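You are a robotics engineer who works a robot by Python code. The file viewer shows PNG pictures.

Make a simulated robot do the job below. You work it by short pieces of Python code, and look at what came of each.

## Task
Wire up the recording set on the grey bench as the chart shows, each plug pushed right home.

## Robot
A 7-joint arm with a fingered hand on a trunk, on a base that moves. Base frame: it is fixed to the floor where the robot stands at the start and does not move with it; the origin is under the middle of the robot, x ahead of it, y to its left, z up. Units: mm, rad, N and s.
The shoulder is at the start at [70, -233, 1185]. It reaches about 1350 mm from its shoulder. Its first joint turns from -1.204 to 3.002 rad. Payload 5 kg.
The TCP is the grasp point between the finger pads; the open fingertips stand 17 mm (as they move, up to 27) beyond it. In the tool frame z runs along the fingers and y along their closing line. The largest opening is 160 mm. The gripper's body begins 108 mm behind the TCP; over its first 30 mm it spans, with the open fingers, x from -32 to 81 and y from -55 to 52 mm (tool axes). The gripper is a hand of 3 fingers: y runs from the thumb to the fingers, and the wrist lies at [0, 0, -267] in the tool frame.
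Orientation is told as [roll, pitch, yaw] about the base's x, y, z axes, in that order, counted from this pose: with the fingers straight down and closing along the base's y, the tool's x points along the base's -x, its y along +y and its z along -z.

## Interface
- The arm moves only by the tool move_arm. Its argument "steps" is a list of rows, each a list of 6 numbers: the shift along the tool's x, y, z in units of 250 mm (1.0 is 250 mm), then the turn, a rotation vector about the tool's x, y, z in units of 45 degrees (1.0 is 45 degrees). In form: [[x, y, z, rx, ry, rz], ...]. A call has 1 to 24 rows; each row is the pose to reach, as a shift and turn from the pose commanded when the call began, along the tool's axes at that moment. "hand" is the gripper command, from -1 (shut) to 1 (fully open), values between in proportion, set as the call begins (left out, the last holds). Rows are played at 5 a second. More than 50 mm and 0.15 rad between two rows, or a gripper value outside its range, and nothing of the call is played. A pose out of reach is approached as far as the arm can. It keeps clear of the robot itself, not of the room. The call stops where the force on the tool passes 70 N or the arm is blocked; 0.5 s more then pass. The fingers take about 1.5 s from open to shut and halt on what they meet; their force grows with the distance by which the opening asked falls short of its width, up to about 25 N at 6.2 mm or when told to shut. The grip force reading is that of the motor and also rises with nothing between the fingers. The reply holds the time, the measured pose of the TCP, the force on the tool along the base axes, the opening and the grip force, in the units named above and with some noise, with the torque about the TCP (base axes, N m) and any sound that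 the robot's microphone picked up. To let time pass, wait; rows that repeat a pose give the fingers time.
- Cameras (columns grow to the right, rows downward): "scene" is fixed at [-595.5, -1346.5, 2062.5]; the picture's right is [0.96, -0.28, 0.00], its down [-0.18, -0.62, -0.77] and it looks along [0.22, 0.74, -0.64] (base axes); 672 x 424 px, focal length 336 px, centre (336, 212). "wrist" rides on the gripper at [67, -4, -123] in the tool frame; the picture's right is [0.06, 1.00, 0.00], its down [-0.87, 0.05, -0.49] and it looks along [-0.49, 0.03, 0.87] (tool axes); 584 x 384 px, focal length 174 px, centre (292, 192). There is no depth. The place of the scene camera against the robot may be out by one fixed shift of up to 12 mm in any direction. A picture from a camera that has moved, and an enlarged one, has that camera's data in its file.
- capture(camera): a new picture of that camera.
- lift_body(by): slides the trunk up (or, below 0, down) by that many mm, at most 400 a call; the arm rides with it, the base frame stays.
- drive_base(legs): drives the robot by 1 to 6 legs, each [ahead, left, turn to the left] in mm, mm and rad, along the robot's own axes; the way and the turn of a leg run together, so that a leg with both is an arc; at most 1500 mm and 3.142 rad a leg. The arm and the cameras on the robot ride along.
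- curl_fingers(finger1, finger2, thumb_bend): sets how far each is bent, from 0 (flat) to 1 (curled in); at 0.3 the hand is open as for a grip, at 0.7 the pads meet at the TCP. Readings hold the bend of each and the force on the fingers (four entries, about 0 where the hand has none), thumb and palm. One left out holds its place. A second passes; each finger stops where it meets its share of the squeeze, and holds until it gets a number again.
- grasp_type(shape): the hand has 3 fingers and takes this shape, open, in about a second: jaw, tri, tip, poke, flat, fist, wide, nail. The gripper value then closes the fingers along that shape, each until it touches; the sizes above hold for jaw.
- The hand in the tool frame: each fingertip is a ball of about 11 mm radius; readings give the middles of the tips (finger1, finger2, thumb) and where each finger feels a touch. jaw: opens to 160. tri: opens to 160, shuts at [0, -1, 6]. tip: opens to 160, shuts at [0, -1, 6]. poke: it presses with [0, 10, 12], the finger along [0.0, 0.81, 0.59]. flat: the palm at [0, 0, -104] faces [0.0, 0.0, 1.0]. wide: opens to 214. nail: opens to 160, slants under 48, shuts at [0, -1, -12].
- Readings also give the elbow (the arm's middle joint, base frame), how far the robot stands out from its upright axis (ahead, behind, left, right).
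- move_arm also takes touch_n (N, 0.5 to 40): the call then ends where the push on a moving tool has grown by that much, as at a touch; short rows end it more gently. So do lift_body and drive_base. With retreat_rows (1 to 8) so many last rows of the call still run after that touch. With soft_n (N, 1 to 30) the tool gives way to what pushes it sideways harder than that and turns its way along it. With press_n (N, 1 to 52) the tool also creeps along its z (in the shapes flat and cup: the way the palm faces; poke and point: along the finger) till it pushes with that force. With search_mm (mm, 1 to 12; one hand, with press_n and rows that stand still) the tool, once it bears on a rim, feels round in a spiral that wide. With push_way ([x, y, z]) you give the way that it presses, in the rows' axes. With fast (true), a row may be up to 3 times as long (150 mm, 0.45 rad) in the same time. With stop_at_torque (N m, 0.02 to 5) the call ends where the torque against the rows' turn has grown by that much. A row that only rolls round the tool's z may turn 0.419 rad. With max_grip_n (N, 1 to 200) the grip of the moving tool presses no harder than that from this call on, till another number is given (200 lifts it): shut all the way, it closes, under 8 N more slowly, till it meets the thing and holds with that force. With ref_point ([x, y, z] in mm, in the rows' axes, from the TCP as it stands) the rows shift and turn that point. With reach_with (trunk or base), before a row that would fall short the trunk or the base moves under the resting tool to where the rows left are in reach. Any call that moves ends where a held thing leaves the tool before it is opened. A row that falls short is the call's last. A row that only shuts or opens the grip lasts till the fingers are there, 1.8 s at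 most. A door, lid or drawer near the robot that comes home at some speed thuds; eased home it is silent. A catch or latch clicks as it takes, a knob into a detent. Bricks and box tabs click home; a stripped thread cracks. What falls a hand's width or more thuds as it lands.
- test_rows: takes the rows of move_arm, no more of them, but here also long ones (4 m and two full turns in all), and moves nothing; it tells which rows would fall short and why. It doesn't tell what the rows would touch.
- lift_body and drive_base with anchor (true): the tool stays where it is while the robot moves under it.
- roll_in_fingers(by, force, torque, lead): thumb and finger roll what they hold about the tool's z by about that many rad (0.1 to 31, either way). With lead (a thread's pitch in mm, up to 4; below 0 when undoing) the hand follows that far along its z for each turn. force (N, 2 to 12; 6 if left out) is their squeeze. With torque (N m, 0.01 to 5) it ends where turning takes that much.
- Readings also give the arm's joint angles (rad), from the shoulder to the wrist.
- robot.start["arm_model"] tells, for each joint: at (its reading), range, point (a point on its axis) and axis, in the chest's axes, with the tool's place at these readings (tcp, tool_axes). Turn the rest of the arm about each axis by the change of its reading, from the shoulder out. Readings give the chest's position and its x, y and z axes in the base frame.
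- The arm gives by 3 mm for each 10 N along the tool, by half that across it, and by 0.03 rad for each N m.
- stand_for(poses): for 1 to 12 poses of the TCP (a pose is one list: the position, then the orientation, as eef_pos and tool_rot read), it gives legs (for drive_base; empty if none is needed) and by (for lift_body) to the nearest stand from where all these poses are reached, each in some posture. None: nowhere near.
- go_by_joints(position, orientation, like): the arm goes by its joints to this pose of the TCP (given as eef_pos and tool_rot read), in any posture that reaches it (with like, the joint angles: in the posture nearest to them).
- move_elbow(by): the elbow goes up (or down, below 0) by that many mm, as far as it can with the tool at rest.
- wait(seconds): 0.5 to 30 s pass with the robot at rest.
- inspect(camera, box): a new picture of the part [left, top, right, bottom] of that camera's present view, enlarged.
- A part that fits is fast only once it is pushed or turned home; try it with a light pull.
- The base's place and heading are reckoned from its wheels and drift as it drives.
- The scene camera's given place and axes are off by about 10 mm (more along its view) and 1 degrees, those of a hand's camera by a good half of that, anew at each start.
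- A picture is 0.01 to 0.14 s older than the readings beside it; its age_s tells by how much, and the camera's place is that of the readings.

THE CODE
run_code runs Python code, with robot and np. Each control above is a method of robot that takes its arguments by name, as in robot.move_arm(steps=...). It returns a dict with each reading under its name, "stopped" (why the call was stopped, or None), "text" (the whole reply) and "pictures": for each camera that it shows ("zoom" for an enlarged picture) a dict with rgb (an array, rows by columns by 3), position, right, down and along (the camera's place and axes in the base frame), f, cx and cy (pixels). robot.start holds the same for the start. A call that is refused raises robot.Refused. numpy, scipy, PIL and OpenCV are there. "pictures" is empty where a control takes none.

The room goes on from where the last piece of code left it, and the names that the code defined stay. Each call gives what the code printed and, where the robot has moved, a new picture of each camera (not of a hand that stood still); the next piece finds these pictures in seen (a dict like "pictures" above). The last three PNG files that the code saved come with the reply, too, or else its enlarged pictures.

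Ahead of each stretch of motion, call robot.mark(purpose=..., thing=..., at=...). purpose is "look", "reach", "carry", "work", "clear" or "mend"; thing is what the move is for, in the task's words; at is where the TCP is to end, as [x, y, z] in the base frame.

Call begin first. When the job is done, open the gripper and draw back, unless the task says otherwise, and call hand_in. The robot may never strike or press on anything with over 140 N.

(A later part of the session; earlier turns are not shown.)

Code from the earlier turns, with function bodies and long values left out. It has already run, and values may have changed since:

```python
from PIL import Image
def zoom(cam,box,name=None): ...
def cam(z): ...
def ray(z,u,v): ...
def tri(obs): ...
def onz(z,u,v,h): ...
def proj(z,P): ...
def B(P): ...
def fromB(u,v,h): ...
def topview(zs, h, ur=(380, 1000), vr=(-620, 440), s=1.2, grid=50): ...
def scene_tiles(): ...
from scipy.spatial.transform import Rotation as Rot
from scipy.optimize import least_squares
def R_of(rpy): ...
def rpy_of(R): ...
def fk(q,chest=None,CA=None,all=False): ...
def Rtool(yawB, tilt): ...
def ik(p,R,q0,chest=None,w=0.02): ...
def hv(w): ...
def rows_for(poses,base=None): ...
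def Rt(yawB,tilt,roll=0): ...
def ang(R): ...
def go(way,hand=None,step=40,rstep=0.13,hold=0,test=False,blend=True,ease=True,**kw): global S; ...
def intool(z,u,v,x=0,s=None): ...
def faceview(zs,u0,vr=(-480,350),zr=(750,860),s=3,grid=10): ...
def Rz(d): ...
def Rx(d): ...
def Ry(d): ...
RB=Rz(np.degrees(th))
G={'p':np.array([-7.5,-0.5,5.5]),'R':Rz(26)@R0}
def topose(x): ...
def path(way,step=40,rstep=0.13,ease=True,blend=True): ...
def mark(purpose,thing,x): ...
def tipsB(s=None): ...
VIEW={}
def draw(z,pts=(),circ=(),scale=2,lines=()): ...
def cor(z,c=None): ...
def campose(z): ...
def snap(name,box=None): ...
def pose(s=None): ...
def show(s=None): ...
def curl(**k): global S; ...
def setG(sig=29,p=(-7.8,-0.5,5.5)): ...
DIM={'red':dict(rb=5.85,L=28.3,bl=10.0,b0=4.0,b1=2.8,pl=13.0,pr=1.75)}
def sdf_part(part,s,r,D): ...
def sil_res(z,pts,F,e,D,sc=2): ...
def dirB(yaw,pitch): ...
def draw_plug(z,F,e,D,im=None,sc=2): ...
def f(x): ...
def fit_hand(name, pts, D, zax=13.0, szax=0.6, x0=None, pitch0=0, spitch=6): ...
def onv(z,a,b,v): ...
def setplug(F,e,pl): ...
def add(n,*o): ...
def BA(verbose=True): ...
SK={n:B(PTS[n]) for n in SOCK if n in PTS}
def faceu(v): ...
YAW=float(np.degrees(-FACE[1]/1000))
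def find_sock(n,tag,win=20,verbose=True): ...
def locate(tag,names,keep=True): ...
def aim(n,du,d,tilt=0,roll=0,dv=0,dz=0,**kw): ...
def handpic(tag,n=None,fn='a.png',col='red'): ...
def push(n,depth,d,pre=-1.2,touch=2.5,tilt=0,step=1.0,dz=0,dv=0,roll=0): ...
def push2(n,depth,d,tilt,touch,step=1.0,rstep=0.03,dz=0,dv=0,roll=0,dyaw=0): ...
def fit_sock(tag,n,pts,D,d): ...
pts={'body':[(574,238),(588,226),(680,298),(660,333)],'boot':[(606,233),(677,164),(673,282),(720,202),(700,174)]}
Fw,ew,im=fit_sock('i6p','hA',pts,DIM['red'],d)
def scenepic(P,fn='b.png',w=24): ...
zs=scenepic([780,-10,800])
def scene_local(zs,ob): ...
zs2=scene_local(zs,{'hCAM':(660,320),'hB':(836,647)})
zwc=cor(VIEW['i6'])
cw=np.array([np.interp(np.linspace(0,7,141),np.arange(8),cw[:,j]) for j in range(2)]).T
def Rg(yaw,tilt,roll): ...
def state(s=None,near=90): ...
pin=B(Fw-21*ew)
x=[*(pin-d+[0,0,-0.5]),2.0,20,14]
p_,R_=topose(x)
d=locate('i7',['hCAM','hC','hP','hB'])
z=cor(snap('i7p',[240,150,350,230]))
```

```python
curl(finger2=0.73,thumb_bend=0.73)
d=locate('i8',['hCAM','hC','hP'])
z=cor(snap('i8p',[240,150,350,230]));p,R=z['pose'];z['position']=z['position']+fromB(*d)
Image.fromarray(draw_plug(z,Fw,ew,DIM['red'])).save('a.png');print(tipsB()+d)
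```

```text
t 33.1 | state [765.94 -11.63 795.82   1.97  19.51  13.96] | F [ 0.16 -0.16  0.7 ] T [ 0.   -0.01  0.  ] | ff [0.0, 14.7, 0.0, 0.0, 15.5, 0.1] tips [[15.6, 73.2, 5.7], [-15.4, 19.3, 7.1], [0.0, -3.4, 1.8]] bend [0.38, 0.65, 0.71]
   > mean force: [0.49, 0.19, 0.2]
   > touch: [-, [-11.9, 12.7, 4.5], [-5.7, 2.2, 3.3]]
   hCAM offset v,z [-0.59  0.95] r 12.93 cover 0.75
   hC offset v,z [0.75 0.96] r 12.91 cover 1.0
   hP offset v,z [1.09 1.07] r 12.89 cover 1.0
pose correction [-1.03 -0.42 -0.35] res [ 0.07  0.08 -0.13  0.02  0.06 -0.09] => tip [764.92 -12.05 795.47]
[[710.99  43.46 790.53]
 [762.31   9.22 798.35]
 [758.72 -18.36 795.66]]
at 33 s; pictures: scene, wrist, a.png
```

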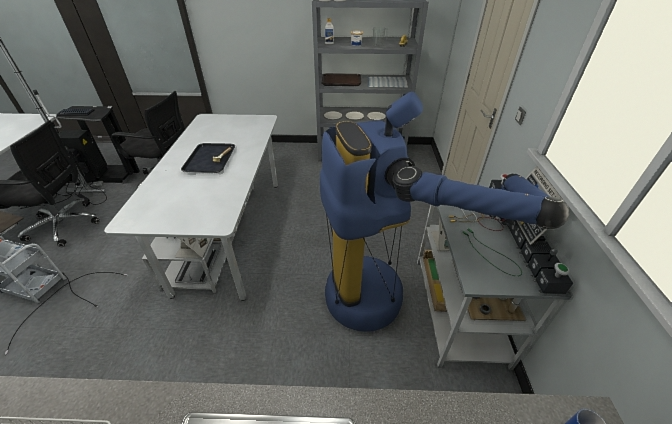

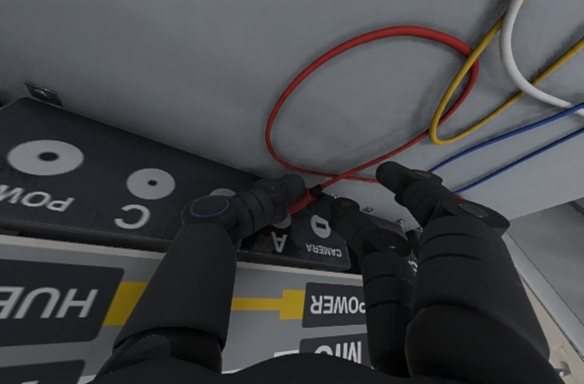

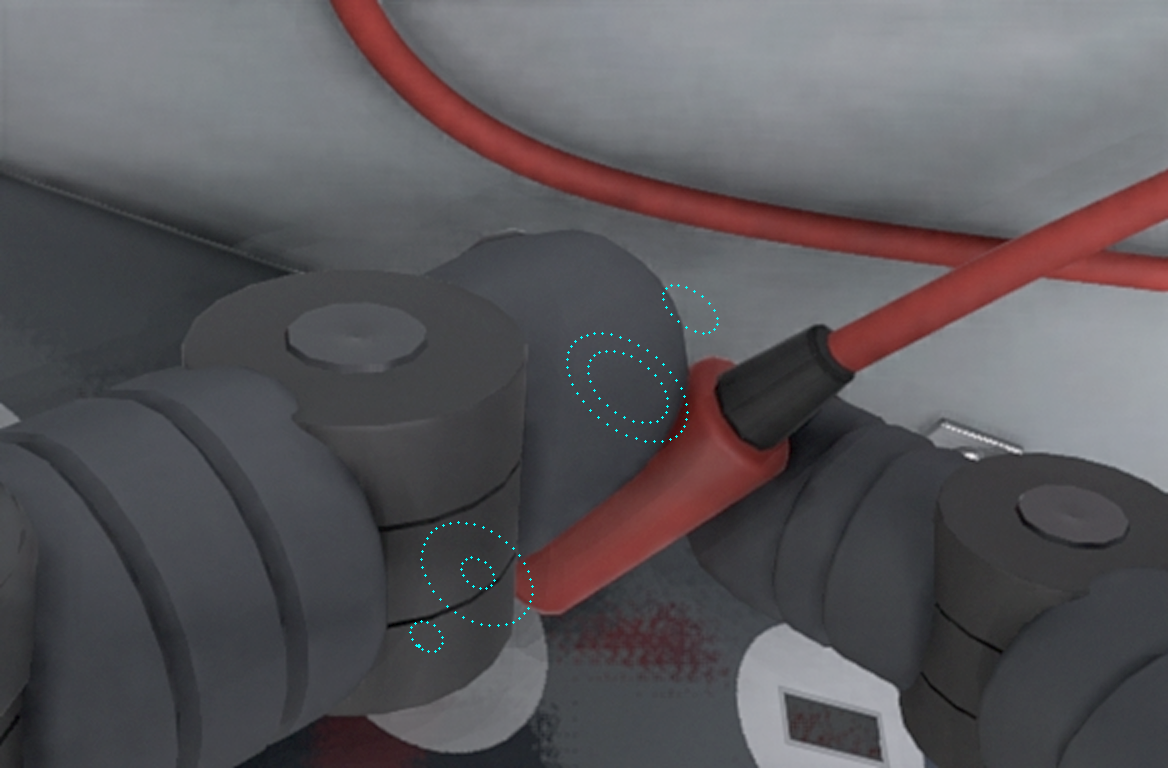

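```python
pts={'body':[(690,372),(712,358),(788,462),(760,484),(660,546),(566,608),(545,614),(520,598)],'boot':[(730,373),(815,326),(775,443),(853,378),(838,338)]}
Fh,eh,im=fit_hand('i8p',pts,DIM['red'],zax=4.0,szax=2.0,x0=[-25,-3,10,40,-15],pitch0=-15,spitch=20);Image.fromarray(im).save('a.png')
setplug(Fh,eh,13.1);print(state()+np.r_[d,0,0,0],SK['hA'])
Fw,ew,im=fit_sock('i8p','hA',pts,DIM['red'],d);Image.fromarray(im).save('b.png')
```

```text
front [-26.   -4.5  11.7] skew,pitch [ 41.29 -11.94] sd [0.58 0.18 0.75 0.6  1.03] tip [-35.63 -12.96  14.41] res [-0.14 -0.    0.17  0.02 -0.16 -0.06  0.16 -0.17 -0.19  0.17 -0.25  0.06
 -0.14]
finger2 behind front 24.107429369317085 thumb 21.868809612721652 axis dist [np.float64(10.893783752842882), np.float64(17.23249607723996)]
G tip [-35.63 -12.96  14.41] skew 41.291772090511536 pitch -11.93797906376928
[796.51  -9.04 797.77 -11.2    3.93  18.02] [795.58 -10.28 799.52]
gap,yaw,pitch [15.58 -8.97  0.47] res [-0.42 -0.2  -0.03 -0.23 -0.46 -0.38 -0.05 -0.37 -0.37 -0.06 -0.36  0.04
 -0.22]
at 33 s; pictures: a.png, b.png
```

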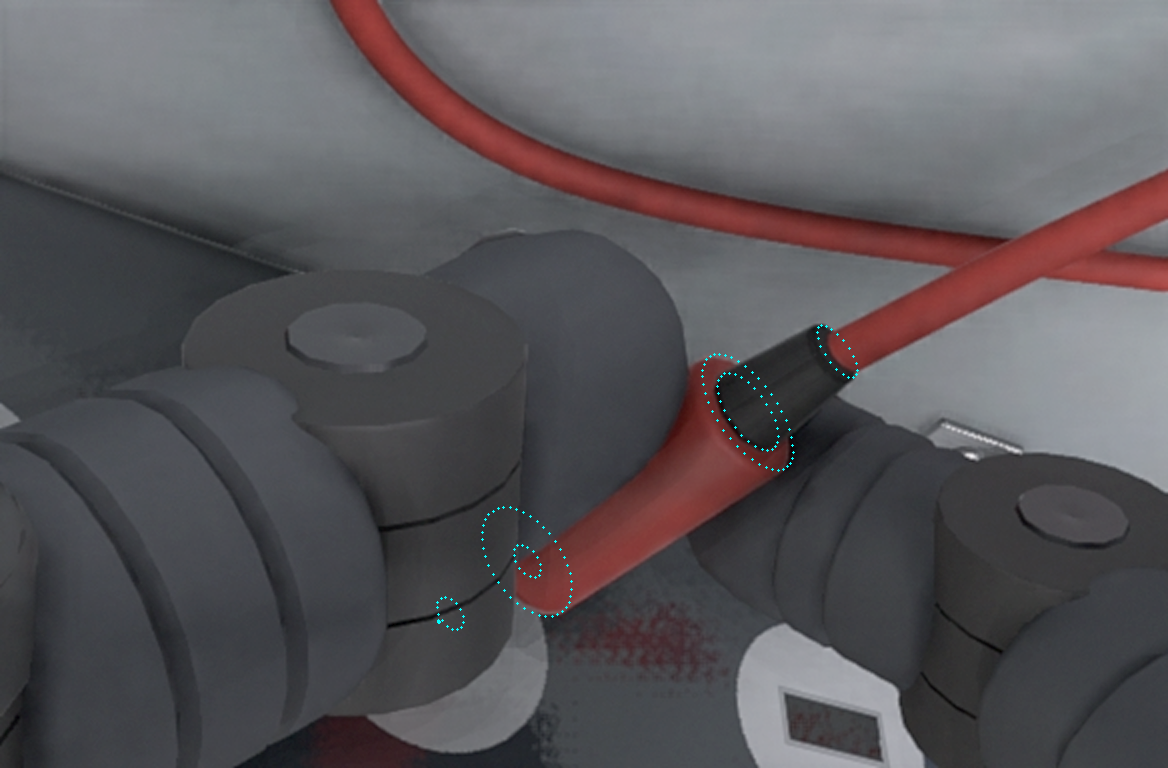

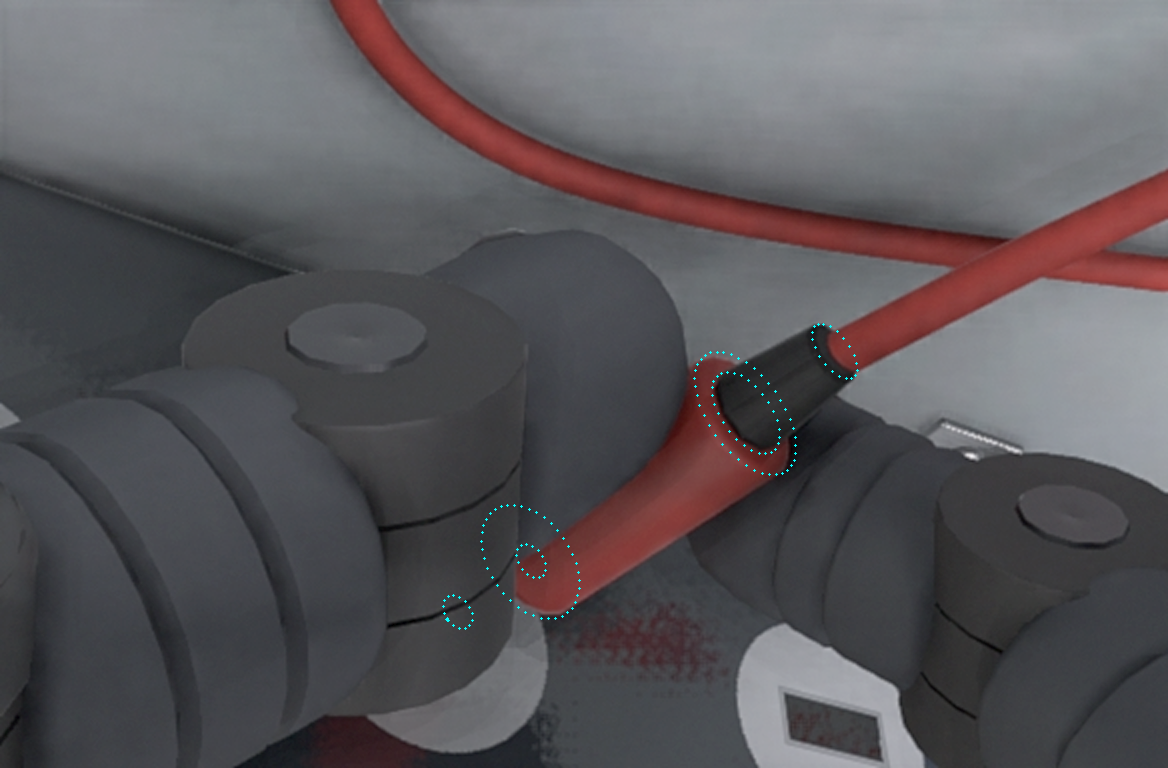

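```python
Fh,eh,im=fit_hand('i8p',pts,DIM['red'],zax=6.0,szax=0.5,x0=[-25,-3,10,40,-15],pitch0=-14,spitch=2)
setplug(Fh,eh,13.1);x=state();print(x+np.r_[d,0,0,0],SK['hA'])
k=SK['hA']-d
go([[x[0],k[1],k[2],YAW,0,8]],step=2,rstep=0.05,hold=1,touch_n=4)
d=locate('i9',['hCAM','hC','hP']);handpic('i9p','hA')
```

```text
front [-25.45  -4.46  11.06] skew,pitch [ 40.63 -13.29] sd [0.28 0.18 0.41 0.66 0.97] tip [-35.13 -12.76  14.07] res [-0.2  -0.02  0.16 -0.03 -0.19 -0.05  0.18 -0.19 -0.22  0.16 -0.27  0.04
 -0.11]
finger2 behind front 23.389587759005895 thumb 21.595228574281123 axis dist [np.float64(11.575834866692821), np.float64(16.37728007907754)]
G tip [-35.13 -12.76  14.07] skew 40.633068854887206 pitch -13.289063898766374
[795.9   -9.15 797.9  -10.54   2.78  17.84] [795.58 -10.28 799.52]
t 35.1 | state [797.24 -10.7  799.6    0.55   0.22   7.98] | F [-1.71  0.07 -1.4 ] T [-0.01  0.02 -0.02] | ff [0.0, 14.7, 0.1, 0.0, 15.7, 0.0] tips [[15.6, 73.2, 5.7], [-15.2, 19.2, 7.7], [0.3, -3.5, 1.6]] bend [0.38, 0.65, 0.72]
   > touch: [-, [-10.7, 14.2, 5.2], [-6.0, 4.4, 3.1]]
   hCAM offset v,z [-1.41  0.9 ] r 13.02 cover 1.0
   hC offset v,z [-0.15  1.25] r 12.91 cover 1.0
   hP offset v,z [0.28 1.45] r 12.87 cover 1.0
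pose correction [-0.95  0.42 -0.36] res [-0.08  0.29 -0.09 -0.04  0.16 -0.17] => tip [796.29 -10.28 799.23]
at 35 s; pictures: scene, wrist, a.png
```

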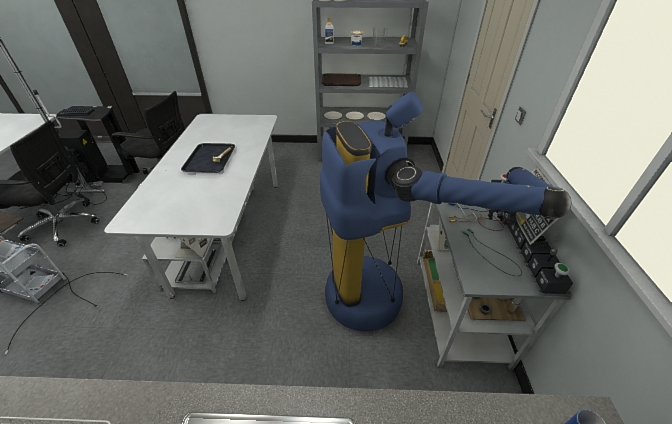

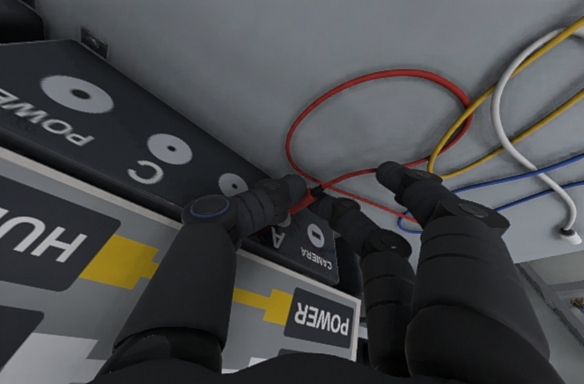

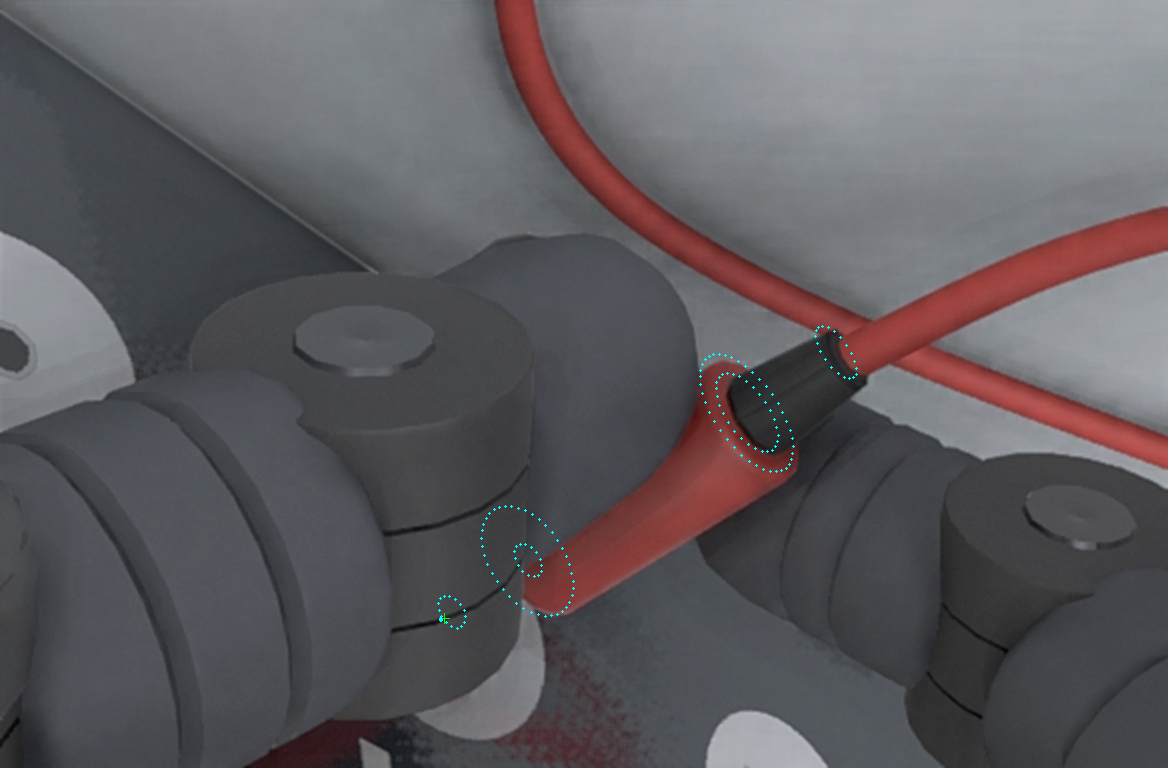

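```python
mark('work','red lead plug into HUB A',[SK['hA'][0]+13,SK['hA'][1],SK['hA'][2],YAW,0,8])
push('hA',9,d,touch=6,dz=-0.5,dv=-0.3,roll=6)
d=locate('i10',['hCAM','hC','hP']);handpic('i10p','hA')
```

```text
t 37.4 | state [802.76  -9.11 798.38   0.85  -0.12   6.07] | F [-2.31 -0.97 -0.2 ] T [0.01 0.   0.02] | ff [0.1, 15.2, 0.1, 0.0, 16.6, 0.1] tips [[15.6, 73.2, 5.7], [-15.1, 21.3, 7.8], [-0.1, -1.4, 0.4]] bend [0.38, 0.64, 0.73]
   > touch: [-, [-11.1, 15.5, 4.6], [-6.2, 4.8, 1.2]]
   hCAM offset v,z [-0.04  0.55] r 13.09 cover 1.0
   hC offset v,z [0.7  1.23] r 12.95 cover 1.0
   hP offset v,z [1.08 1.52] r 12.89 cover 1.0
pose correction [-0.7  -0.44 -0.51] res [-0.24  0.45 -0.1  -0.06  0.23 -0.27] => tip [802.06  -9.54 797.87]
at 37 s; pictures: scene, wrist, a.png
```

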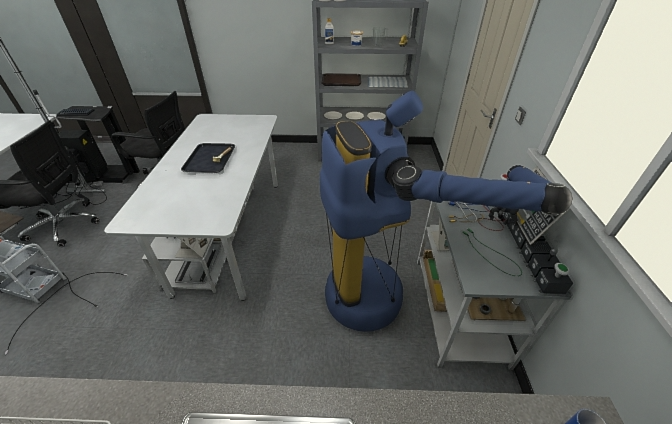

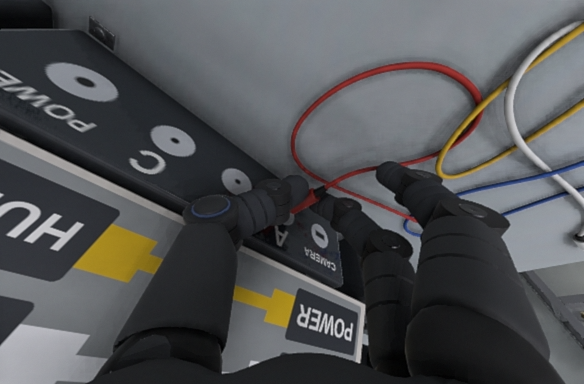

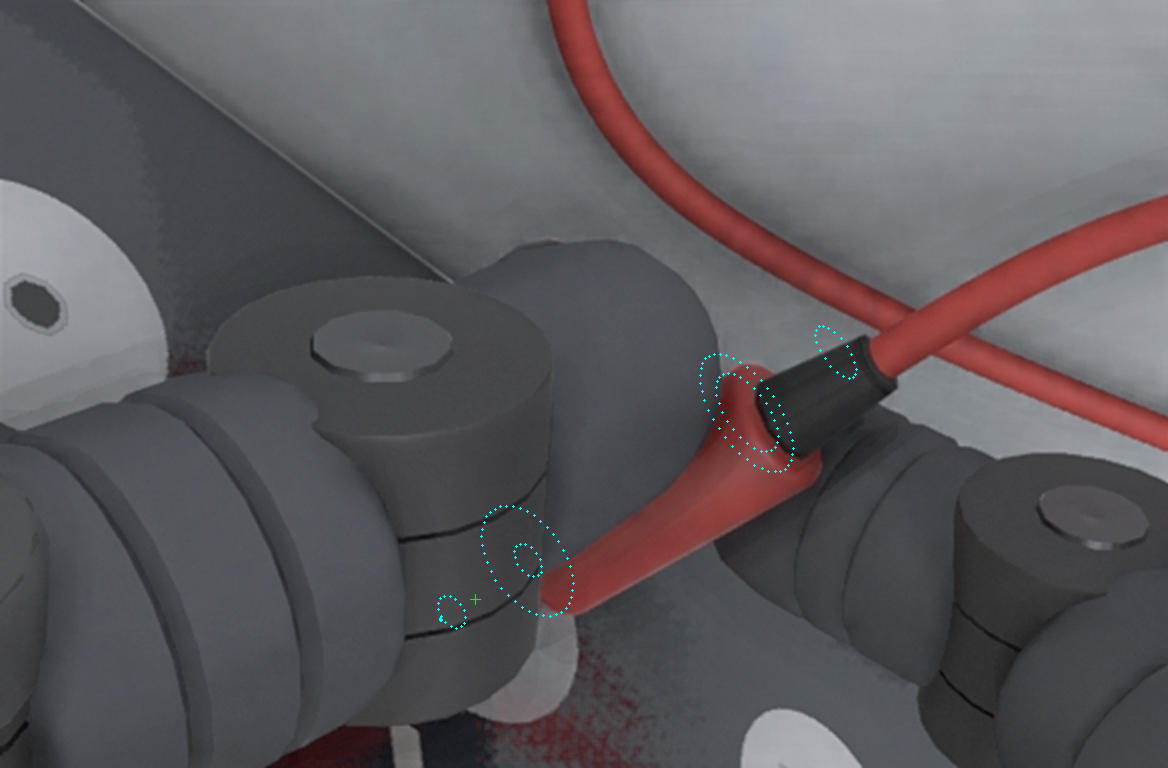

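```python
pts={'body':[(722,376),(748,364),(822,468),(798,493),(690,553),(590,609),(565,615),(543,600)],'boot':[(772,378),(862,337),(808,454),(897,390),(884,353)]}
Fw,ew,im=fit_sock('i10p','hA',pts,DIM['red'],d);Image.fromarray(im).save('b.png')
F2,e2,im=fit_hand('i10p',pts,DIM['red'],zax=5.0,szax=1,x0=[-25,-3,10,40,-15],pitch0=-14,spitch=4)
def set_from_world(Fw,ew,d):
    global Fh,eh
    p,R=pose();Fh=R.T@(Fw-p-fromB(*d));eh=R.T@ew;setplug(Fh,eh,13.1)
set_from_world(Fw,ew,d);print(state()+np.r_[d,0,0,0])
```

```text
gap,yaw,pitch [10.1  -1.64 -2.32] res [ 0.03 -0.06  0.03  0.04  0.1   0.19  0.21 -0.23 -0.2   0.06 -0.38  0.04
 -0.04]
front [-24.37  -2.43   9.56] skew,pitch [ 43.47 -13.09] sd [0.36 0.2  0.52 0.81 1.23] tip [-33.63 -11.21  12.53] res [ 0.17  0.01 -0.    0.13  0.04 -0.02  0.13 -0.15 -0.17  0.   -0.32  0.12
 -0.1 ]
finger2 behind front 22.85421035325818 thumb 19.92488982222618 axis dist [np.float64(11.399695553899857), np.float64(16.645977359959605)]
G tip [-32.44 -11.22  11.71] skew 42.86176120346257 pitch -15.269010132454449
[798.58 -10.34 799.4   -1.34  -2.34   6.57]
at 37 s; pictures: b.png
```

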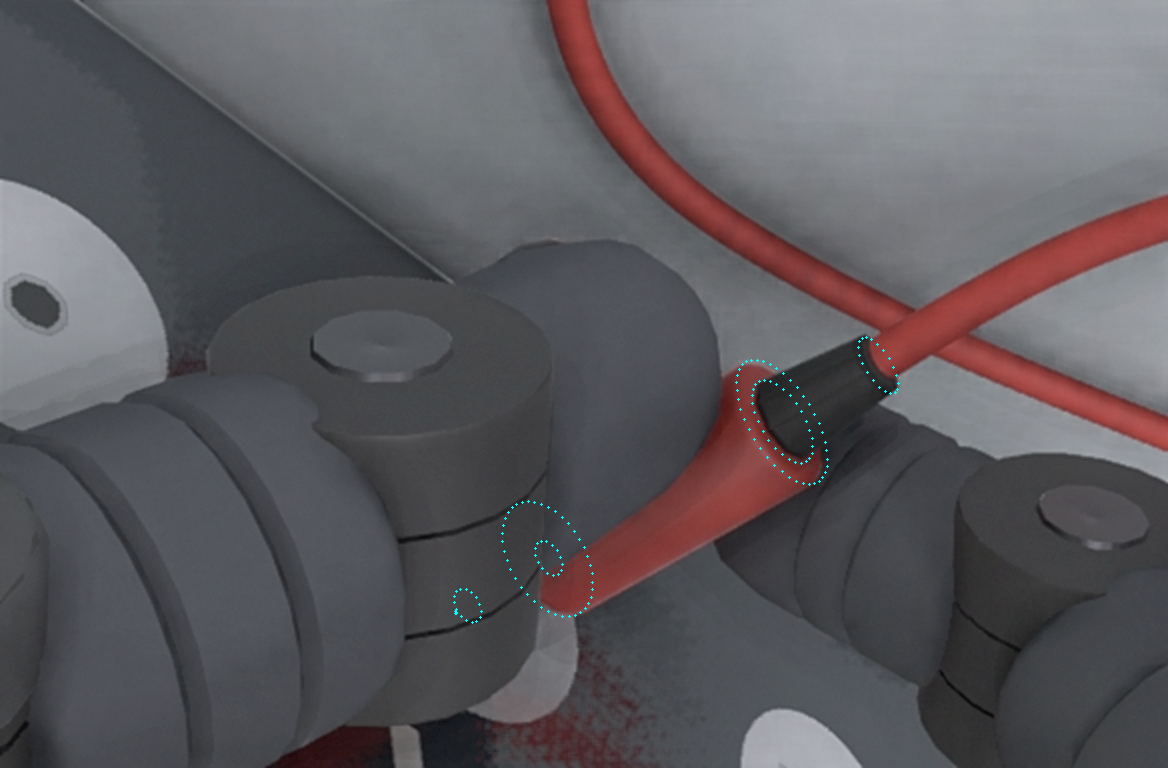

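```python
k=SK['hA']-d;x=state()
go([[x[0]+1.5,k[1],k[2],YAW+0.5,0,5],[x[0]+7.5,k[1],k[2],YAW+0.5,0,5]],step=1.0,rstep=0.03,ease=False,blend=False,touch_n=12)
d=locate('i11',['hCAM','hC','hP']);handpic('i11p','hA')
```

```text
t 39.9 | state [799.13  -8.91 801.31   0.22   1.22   4.57] | F [-18.25  11.55  -2.  ] T [-0.31 -0.61 -0.32] | ff [0.0, 7.9, 0.0, 0.0, 14.9, 0.0] tips [[15.6, 73.2, 5.7], [-15.5, 16.3, 7.0], [0.4, -14.6, 5.1]] bend [0.38, 0.67, 0.69]
   > touch: [-, [-11.2, 8.0, 4.3], [-7.6, -51.0, -30.5]]
   > stopped in row 9: the force on the tool changed by as much as was asked; the commanded pose now lies on the row's line, as far along as the tool got
   hCAM offset v,z [-0.92 -0.1 ] r 13.04 cover 1.0
   hC offset v,z [0.05 0.67] r 12.94 cover 1.0
   hP offset v,z [0.35 1.01] r 12.91 cover 1.0
pose correction [-0.77  0.33  0.06] res [-0.23  0.58 -0.21 -0.14  0.33 -0.26] => tip [798.36  -8.58 801.37]
at 40 s; pictures: scene, wrist, a.png
```

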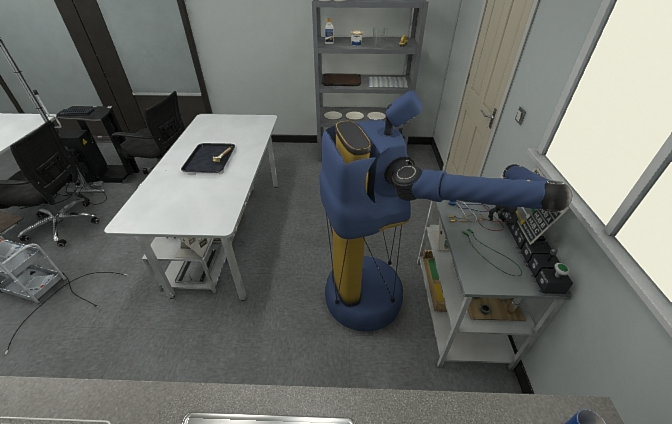

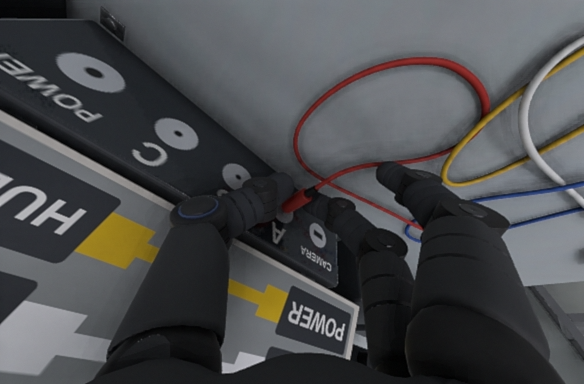

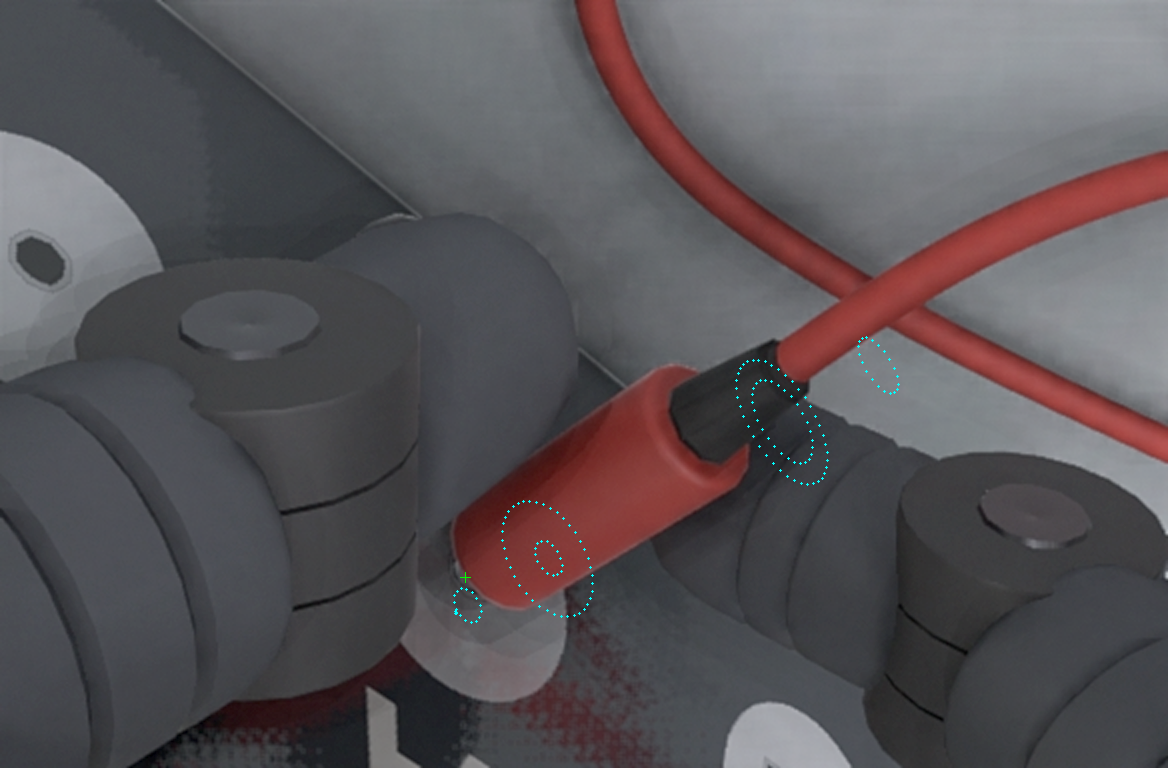

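```python
pts={'body':[(455,530),(470,508),(560,437),(650,374),(678,365),(747,462),(720,497),(630,555),(545,602),(510,606),(470,585)],'boot':[(700,376),(770,342),(730,455),(806,398)]}
Fw,ew,im=fit_sock('i11p','hA',pts,DIM['red'],d);Image.fromarray(im).save('b.png')
setG(28,(-7.6,-0.8,5.5));x=state();print(x)
mark('mend','red lead plug in HUB A',[770,-10,799,-3,28,8])
curl(finger2=0.62)
x=state();x[0]-=5
go([x],step=5,hold=1)
d=locate('i12',['hCAM','hC','hP'])
z=cor(snap('i12p',[240,150,350,230]));p,R=z['pose'];z['position']=z['position']+fromB(*d)
Image.fromarray(draw_plug(z,Fw,ew,DIM['red'])).save('a.png');print(tipsB()+d)
```

```text
gap,yaw,pitch [ 6.32  5.38 -5.15] res [ 0.05 -0.48  0.06  0.07  0.13 -0.05  0.07  0.41  0.14 -0.15  0.28 -0.1
  0.11 -0.42  0.2 ]
[773.14 -18.14 799.35  14.46  17.1    0.25]
t 41.1 | state [773.32 -19.44 802.1   14.44  16.99   0.6 ] | F [-20.19   5.64   1.2 ] T [-0.22 -0.79 -0.47] | ff [0.1, 0.2, 0.0, 0.0, 19.4, 0.1] tips [[15.6, 73.2, 5.7], [-15.1, 24.4, 6.6], [0.4, -14.6, 5.1]] bend [0.38, 0.63, 0.7]
   > mean force: [-8.74, 5.84, 1.09]
   > touch: [-, -, [-8.2, -48.4, -30.9]]
t 42.2 | state [773.19 -20.95 799.23  14.96  16.04   0.97] | F [-0.12  1.01 -0.9 ] T [0.01 0.   0.01] | ff [0.1, 0.7, 0.1, 0.1, 0.0, 0.0] tips [[15.6, 73.2, 5.7], [-15.2, 23.4, 6.6], [0.0, -11.0, 3.7]] bend [0.38, 0.63, 0.7]
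   > touch: [-, [-9.6, 16.3, 3.4], -]
   hCAM offset v,z [-1.96  1.35] r 12.92 cover 1.0
   hC offset v,z [-0.03  1.58] r 12.89 cover 1.0
   hP offset v,z [0.38 1.74] r 12.86 cover 1.0
pose correction [-1.2   0.49 -0.42] res [ 0.02  0.26 -0.22 -0.15  0.2  -0.07] => tip [771.99 -20.46 798.81]
[[706.65  18.71 784.29]
 [761.52   2.59 796.89]
 [772.98 -33.23 799.8 ]]
at 42 s; pictures: scene, wrist, b.png, a.png
```

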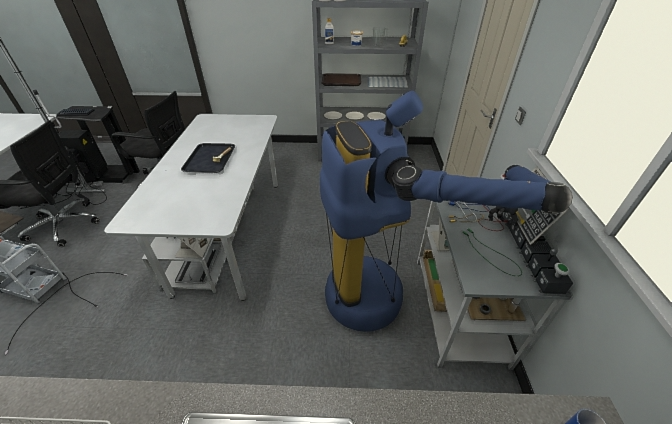

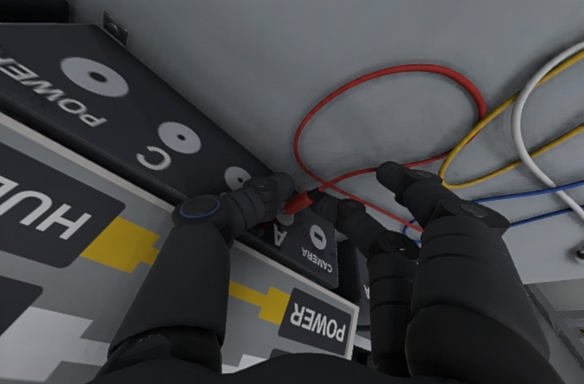

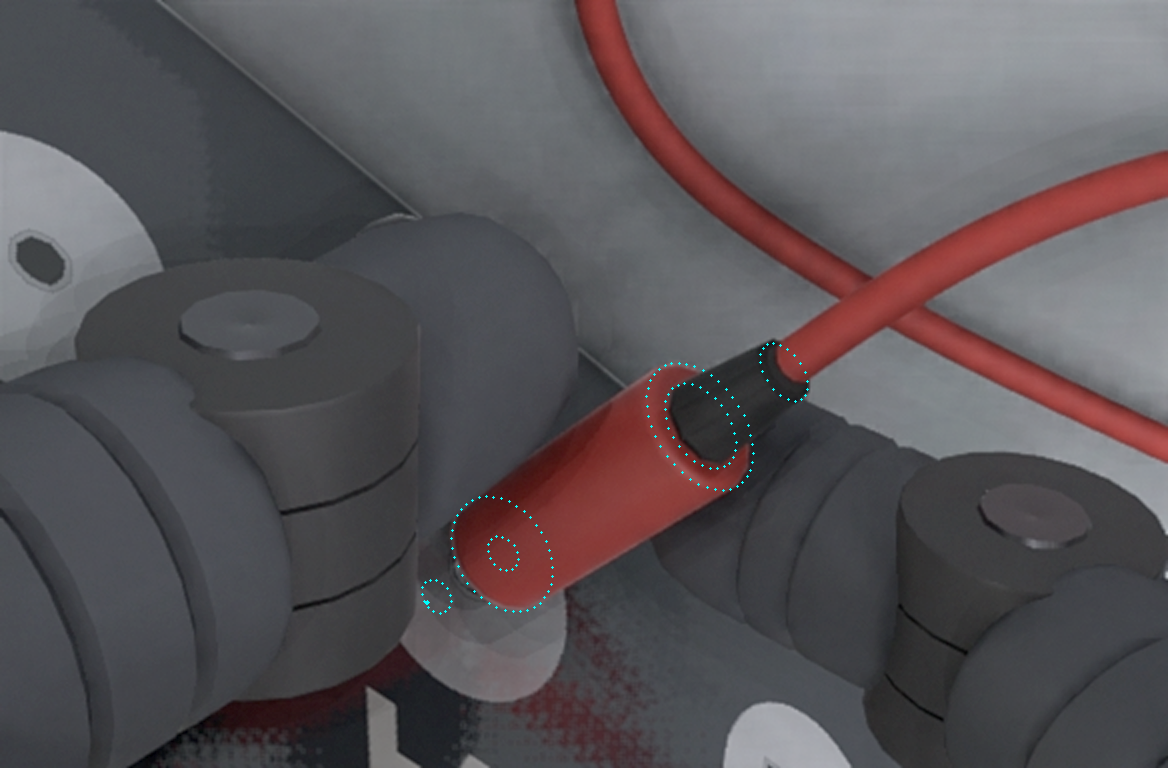

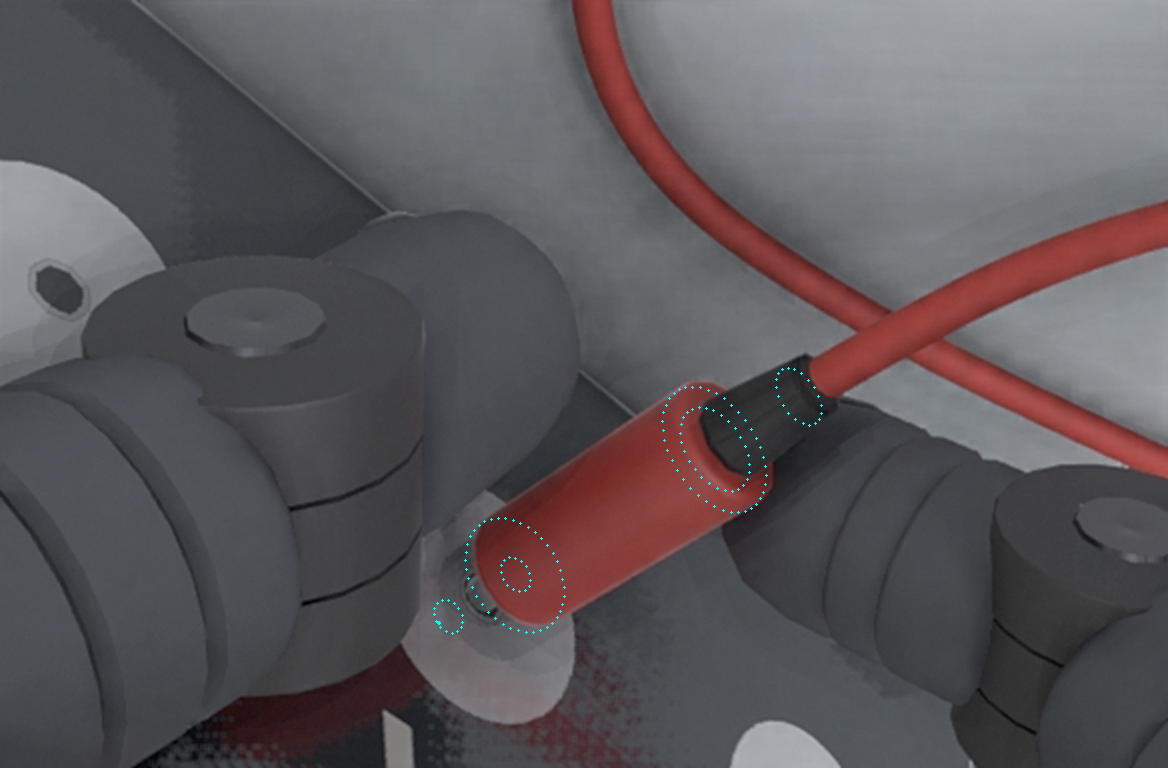

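```python
pts={'body':[(476,548),(495,518),(580,457),(672,389),(702,381),(773,478),(745,511),(650,566),(560,618),(530,624),(490,598)],'boot':[(730,391),(803,355),(760,467),(835,409)]}
Fw,ew,im=fit_sock('i12p','hA',pts,DIM['red'],d)
setG(28,(-7.6,6.2,5.2));x=state();print(x+np.r_[d,0,0,0])
k=SK['hA']-d;gap=(fromB(*SK['hA'])-Fw)@ew
go([[k[0]-gap-35.5,k[1]-0.8,k[2]-0.5,1,6,4]],step=5,rstep=0.06,hold=1)
d=locate('i13',['hCAM','hC','hP'])
z=cor(snap('i13p',[240,150,350,230]));p,R=z['pose'];z['position']=z['position']+fromB(*d)
Image.fromarray(draw_plug(z,Fw,ew,DIM['red'],im=draw(cor(VIEW['i13p']),circ=[(p+R@t,r_) for t,r_ in zip(z['tips'],(11,11,12))]))).save('a.png');print(tipsB()+d)
```

```text
gap,yaw,pitch [ 6.67  3.67 -2.29] res [-0.06 -0.32 -0.05  0.35  0.03  0.08  0.16  0.06 -0.05 -0.02  0.16 -0.24
  0.07 -0.29  0.11]
[767.26 -15.31 798.3   14.96  16.04   0.97]
t 44.2 | state [754.34 -11.44 799.58   1.15   6.06   4.01] | F [ 0.22  0.28 -0.6 ] T [0.02 0.02 0.02] | ff [0.1, 0.0, 0.1, 0.0, 0.0, 0.1] tips [[15.6, 73.2, 5.7], [-15.3, 26.2, 6.8], [0.4, -6.1, 2.1]] bend [0.38, 0.62, 0.73]
   hCAM offset v,z [-0.52  1.21] r 13.02 cover 1.0
   hC offset v,z [0.36 1.02] r 12.94 cover 1.0
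   hP offset v,z [0.65 1.06] r 12.9 cover 1.0
pose correction [-0.61 -0.14 -0.44] res [ 0.04 -0.1  -0.01  0.04 -0.01  0.  ] => tip [753.73 -11.58 799.14]
[[701.17  35.94 796.55]
 [750.89   9.72 798.77]
 [752.42 -26.4  801.06]]
at 44 s; pictures: scene, wrist, a.png
```

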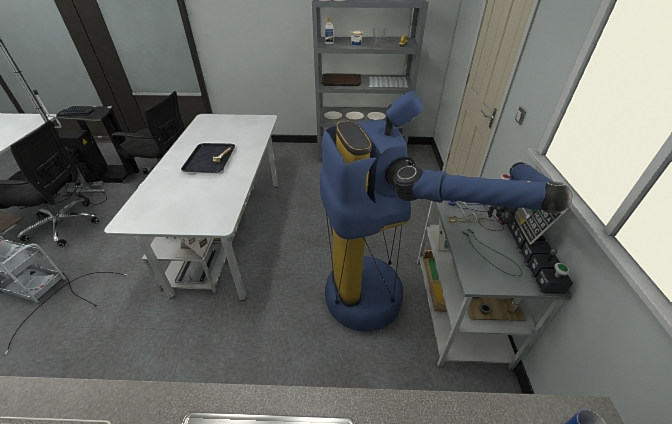

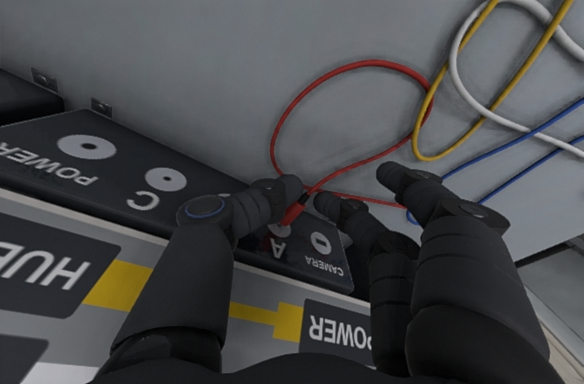

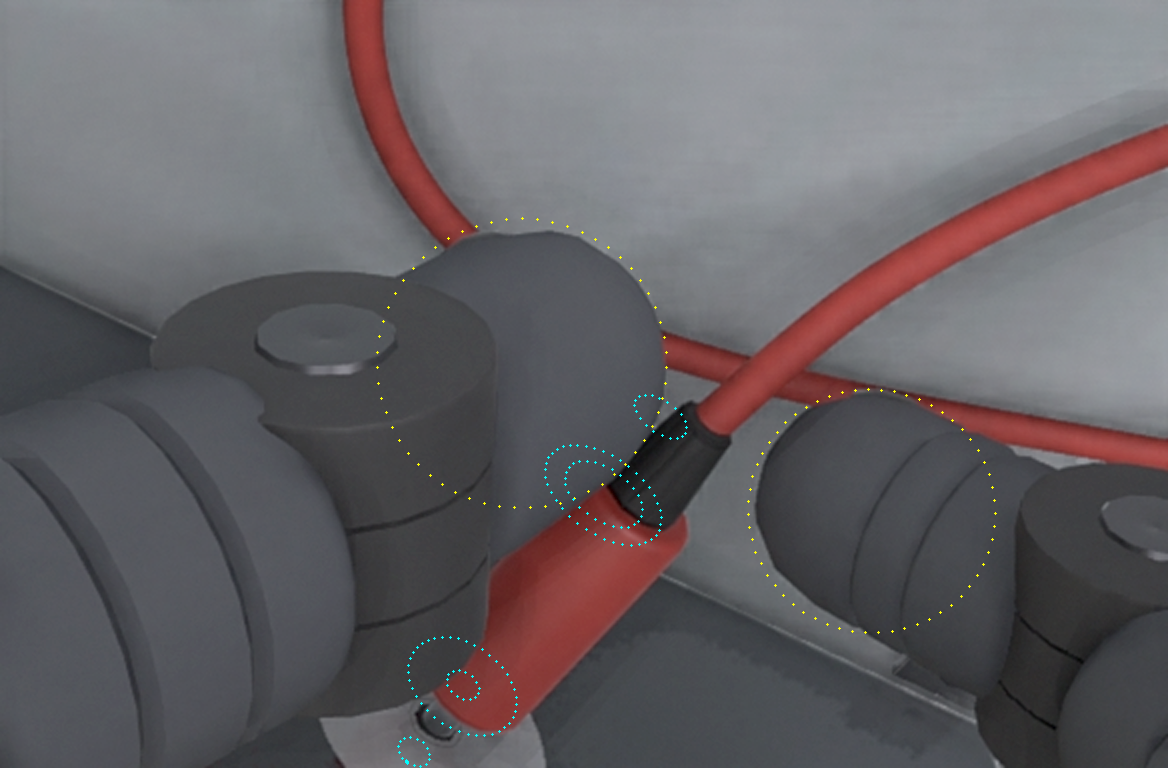

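```python
mark('work','red lead plug into HUB A',[SK['hA'][0]-33,SK['hA'][1],SK['hA'][2],1,6,4])
curl(finger2=0.68)
print(tipsB()+d)
x=state()
go([[x[0]+9,x[1]+0.8,x[2]-0.5,1,6,4]],step=1.2,ease=False,touch_n=15)
d=locate('i14',['hCAM','hC','hP'])
z=cor(snap('i14p',[240,150,350,230]));p,R=z['pose'];z['position']=z['position']+fromB(*d)
Image.fromarray(draw_plug(z,fromB(*SK['hA']),dirB(YAW,0),DIM['red'])).save('a.png');print(tipsB()+d)
```

```text
t 45.5 | state [752.21 -11.98 798.63   1.37   5.96   3.89] | F [-2.37  1.43  0.7 ] T [-0.04  0.02  0.06] | ff [0.1, 4.9, 0.1, 0.1, 2.2, 0.0] tips [[15.6, 73.2, 5.7], [-14.9, 14.2, 6.0], [-0.2, -6.6, 1.7]] bend [0.38, 0.68, 0.72]
   > mean force: [-0.92, 0.8, 0.0]
   > touch: [-, [-16.1, 5.7, 6.4], [-6.4, 1.6, 4.0]]
[[698.85  35.19 795.59]
 [754.11  -1.56 798.39]
 [751.07 -27.11 800.61]]
t 47.6 | state [758.69 -10.97 797.81   1.07   6.05   3.96] | F [-8.25  1.38  0.4 ] T [-0.01  0.02  0.05] | ff [0.0, 5.4, 0.1, 0.0, 5.6, 0.0] tips [[15.6, 73.2, 5.7], [-14.8, 14.3, 7.2], [0.1, -7.3, 1.0]] bend [0.38, 0.67, 0.71]
   > touch: [-, [-12.9, 7.3, 3.6], [-7.4, -2.0, 1.7]]
   hCAM offset v,z [ 0.55 -0.76] r 13.1 cover 1.0
   hC offset v,z [ 0.78 -0.41] r 12.97 cover 1.0
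   hP offset v,z [ 0.98 -0.21] r 12.93 cover 1.0
pose correction [-0.27 -0.65  0.67] res [-0.08  0.27 -0.05  0.    0.07 -0.18] => tip [758.43 -11.62 798.48]
[[705.93  35.97 795.85]
 [760.98  -0.94 797.49]
 [757.82 -27.42 801.52]]
at 48 s; pictures: scene, wrist, a.png
```

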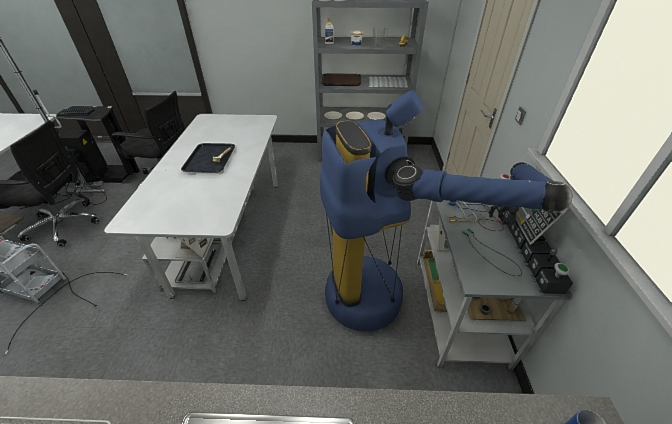

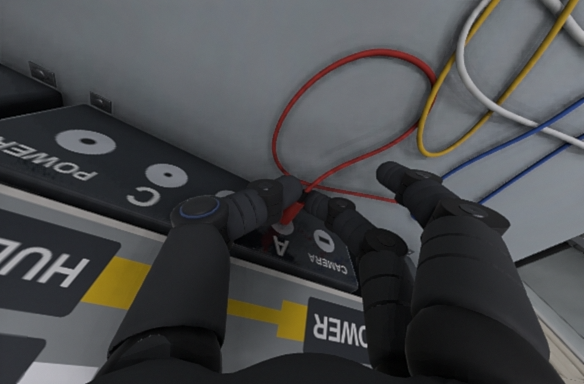

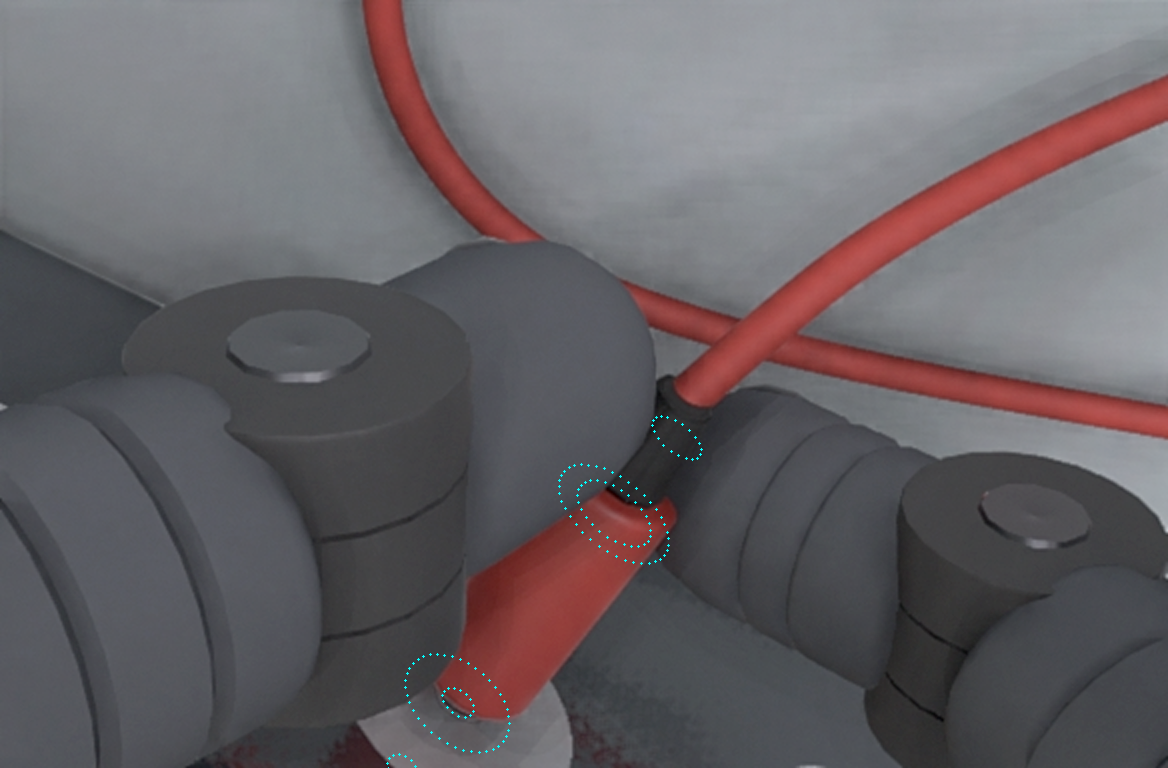

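```python
def homepic(tag,n,col='red',fn='a.png',box=[240,150,350,230]):
    z=cor(snap(tag,box));z['position']=z['position']+fromB(*d)
    Image.fromarray(draw_plug(z,fromB(*SK[n]),dirB(YAW,0),DIM[col])).save(fn)
x=state()
go([[x[0]+6,x[1]+0.3,x[2]+0.3,x[3],x[4],x[5]]],step=1.0,ease=False,touch_n=12)
d=locate('i15',['hCAM','hC','hP']);homepic('i15p','hA')
```

```text
t 49.2 | state [764.87 -11.52 799.56   1.01   5.92   3.98] | F [-13.5   0.7   0. ] T [0.03 0.05 0.09] | ff [0.0, 8.1, 0.1, 0.0, 10.3, 0.1] tips [[15.6, 73.2, 5.7], [-14.8, 17.1, 6.4], [-0.3, -6.1, 3.1]] bend [0.38, 0.67, 0.7]
   > touch: [-, [-12.2, 9.1, 4.7], [-8.5, -1.1, 2.6]]
   > heard: snap
   hCAM offset v,z [-0.87  1.4 ] r 12.99 cover 1.0
   hC offset v,z [0.63 1.26] r 12.91 cover 1.0
   hP offset v,z [1.08 1.3 ] r 12.87 cover 1.0
pose correction [-0.95 -0.21 -0.22] res [ 0.05 -0.04 -0.04  0.01  0.01 -0.01] => tip [763.92 -11.73 799.34]
at 49 s; pictures: scene, wrist, a.png
```

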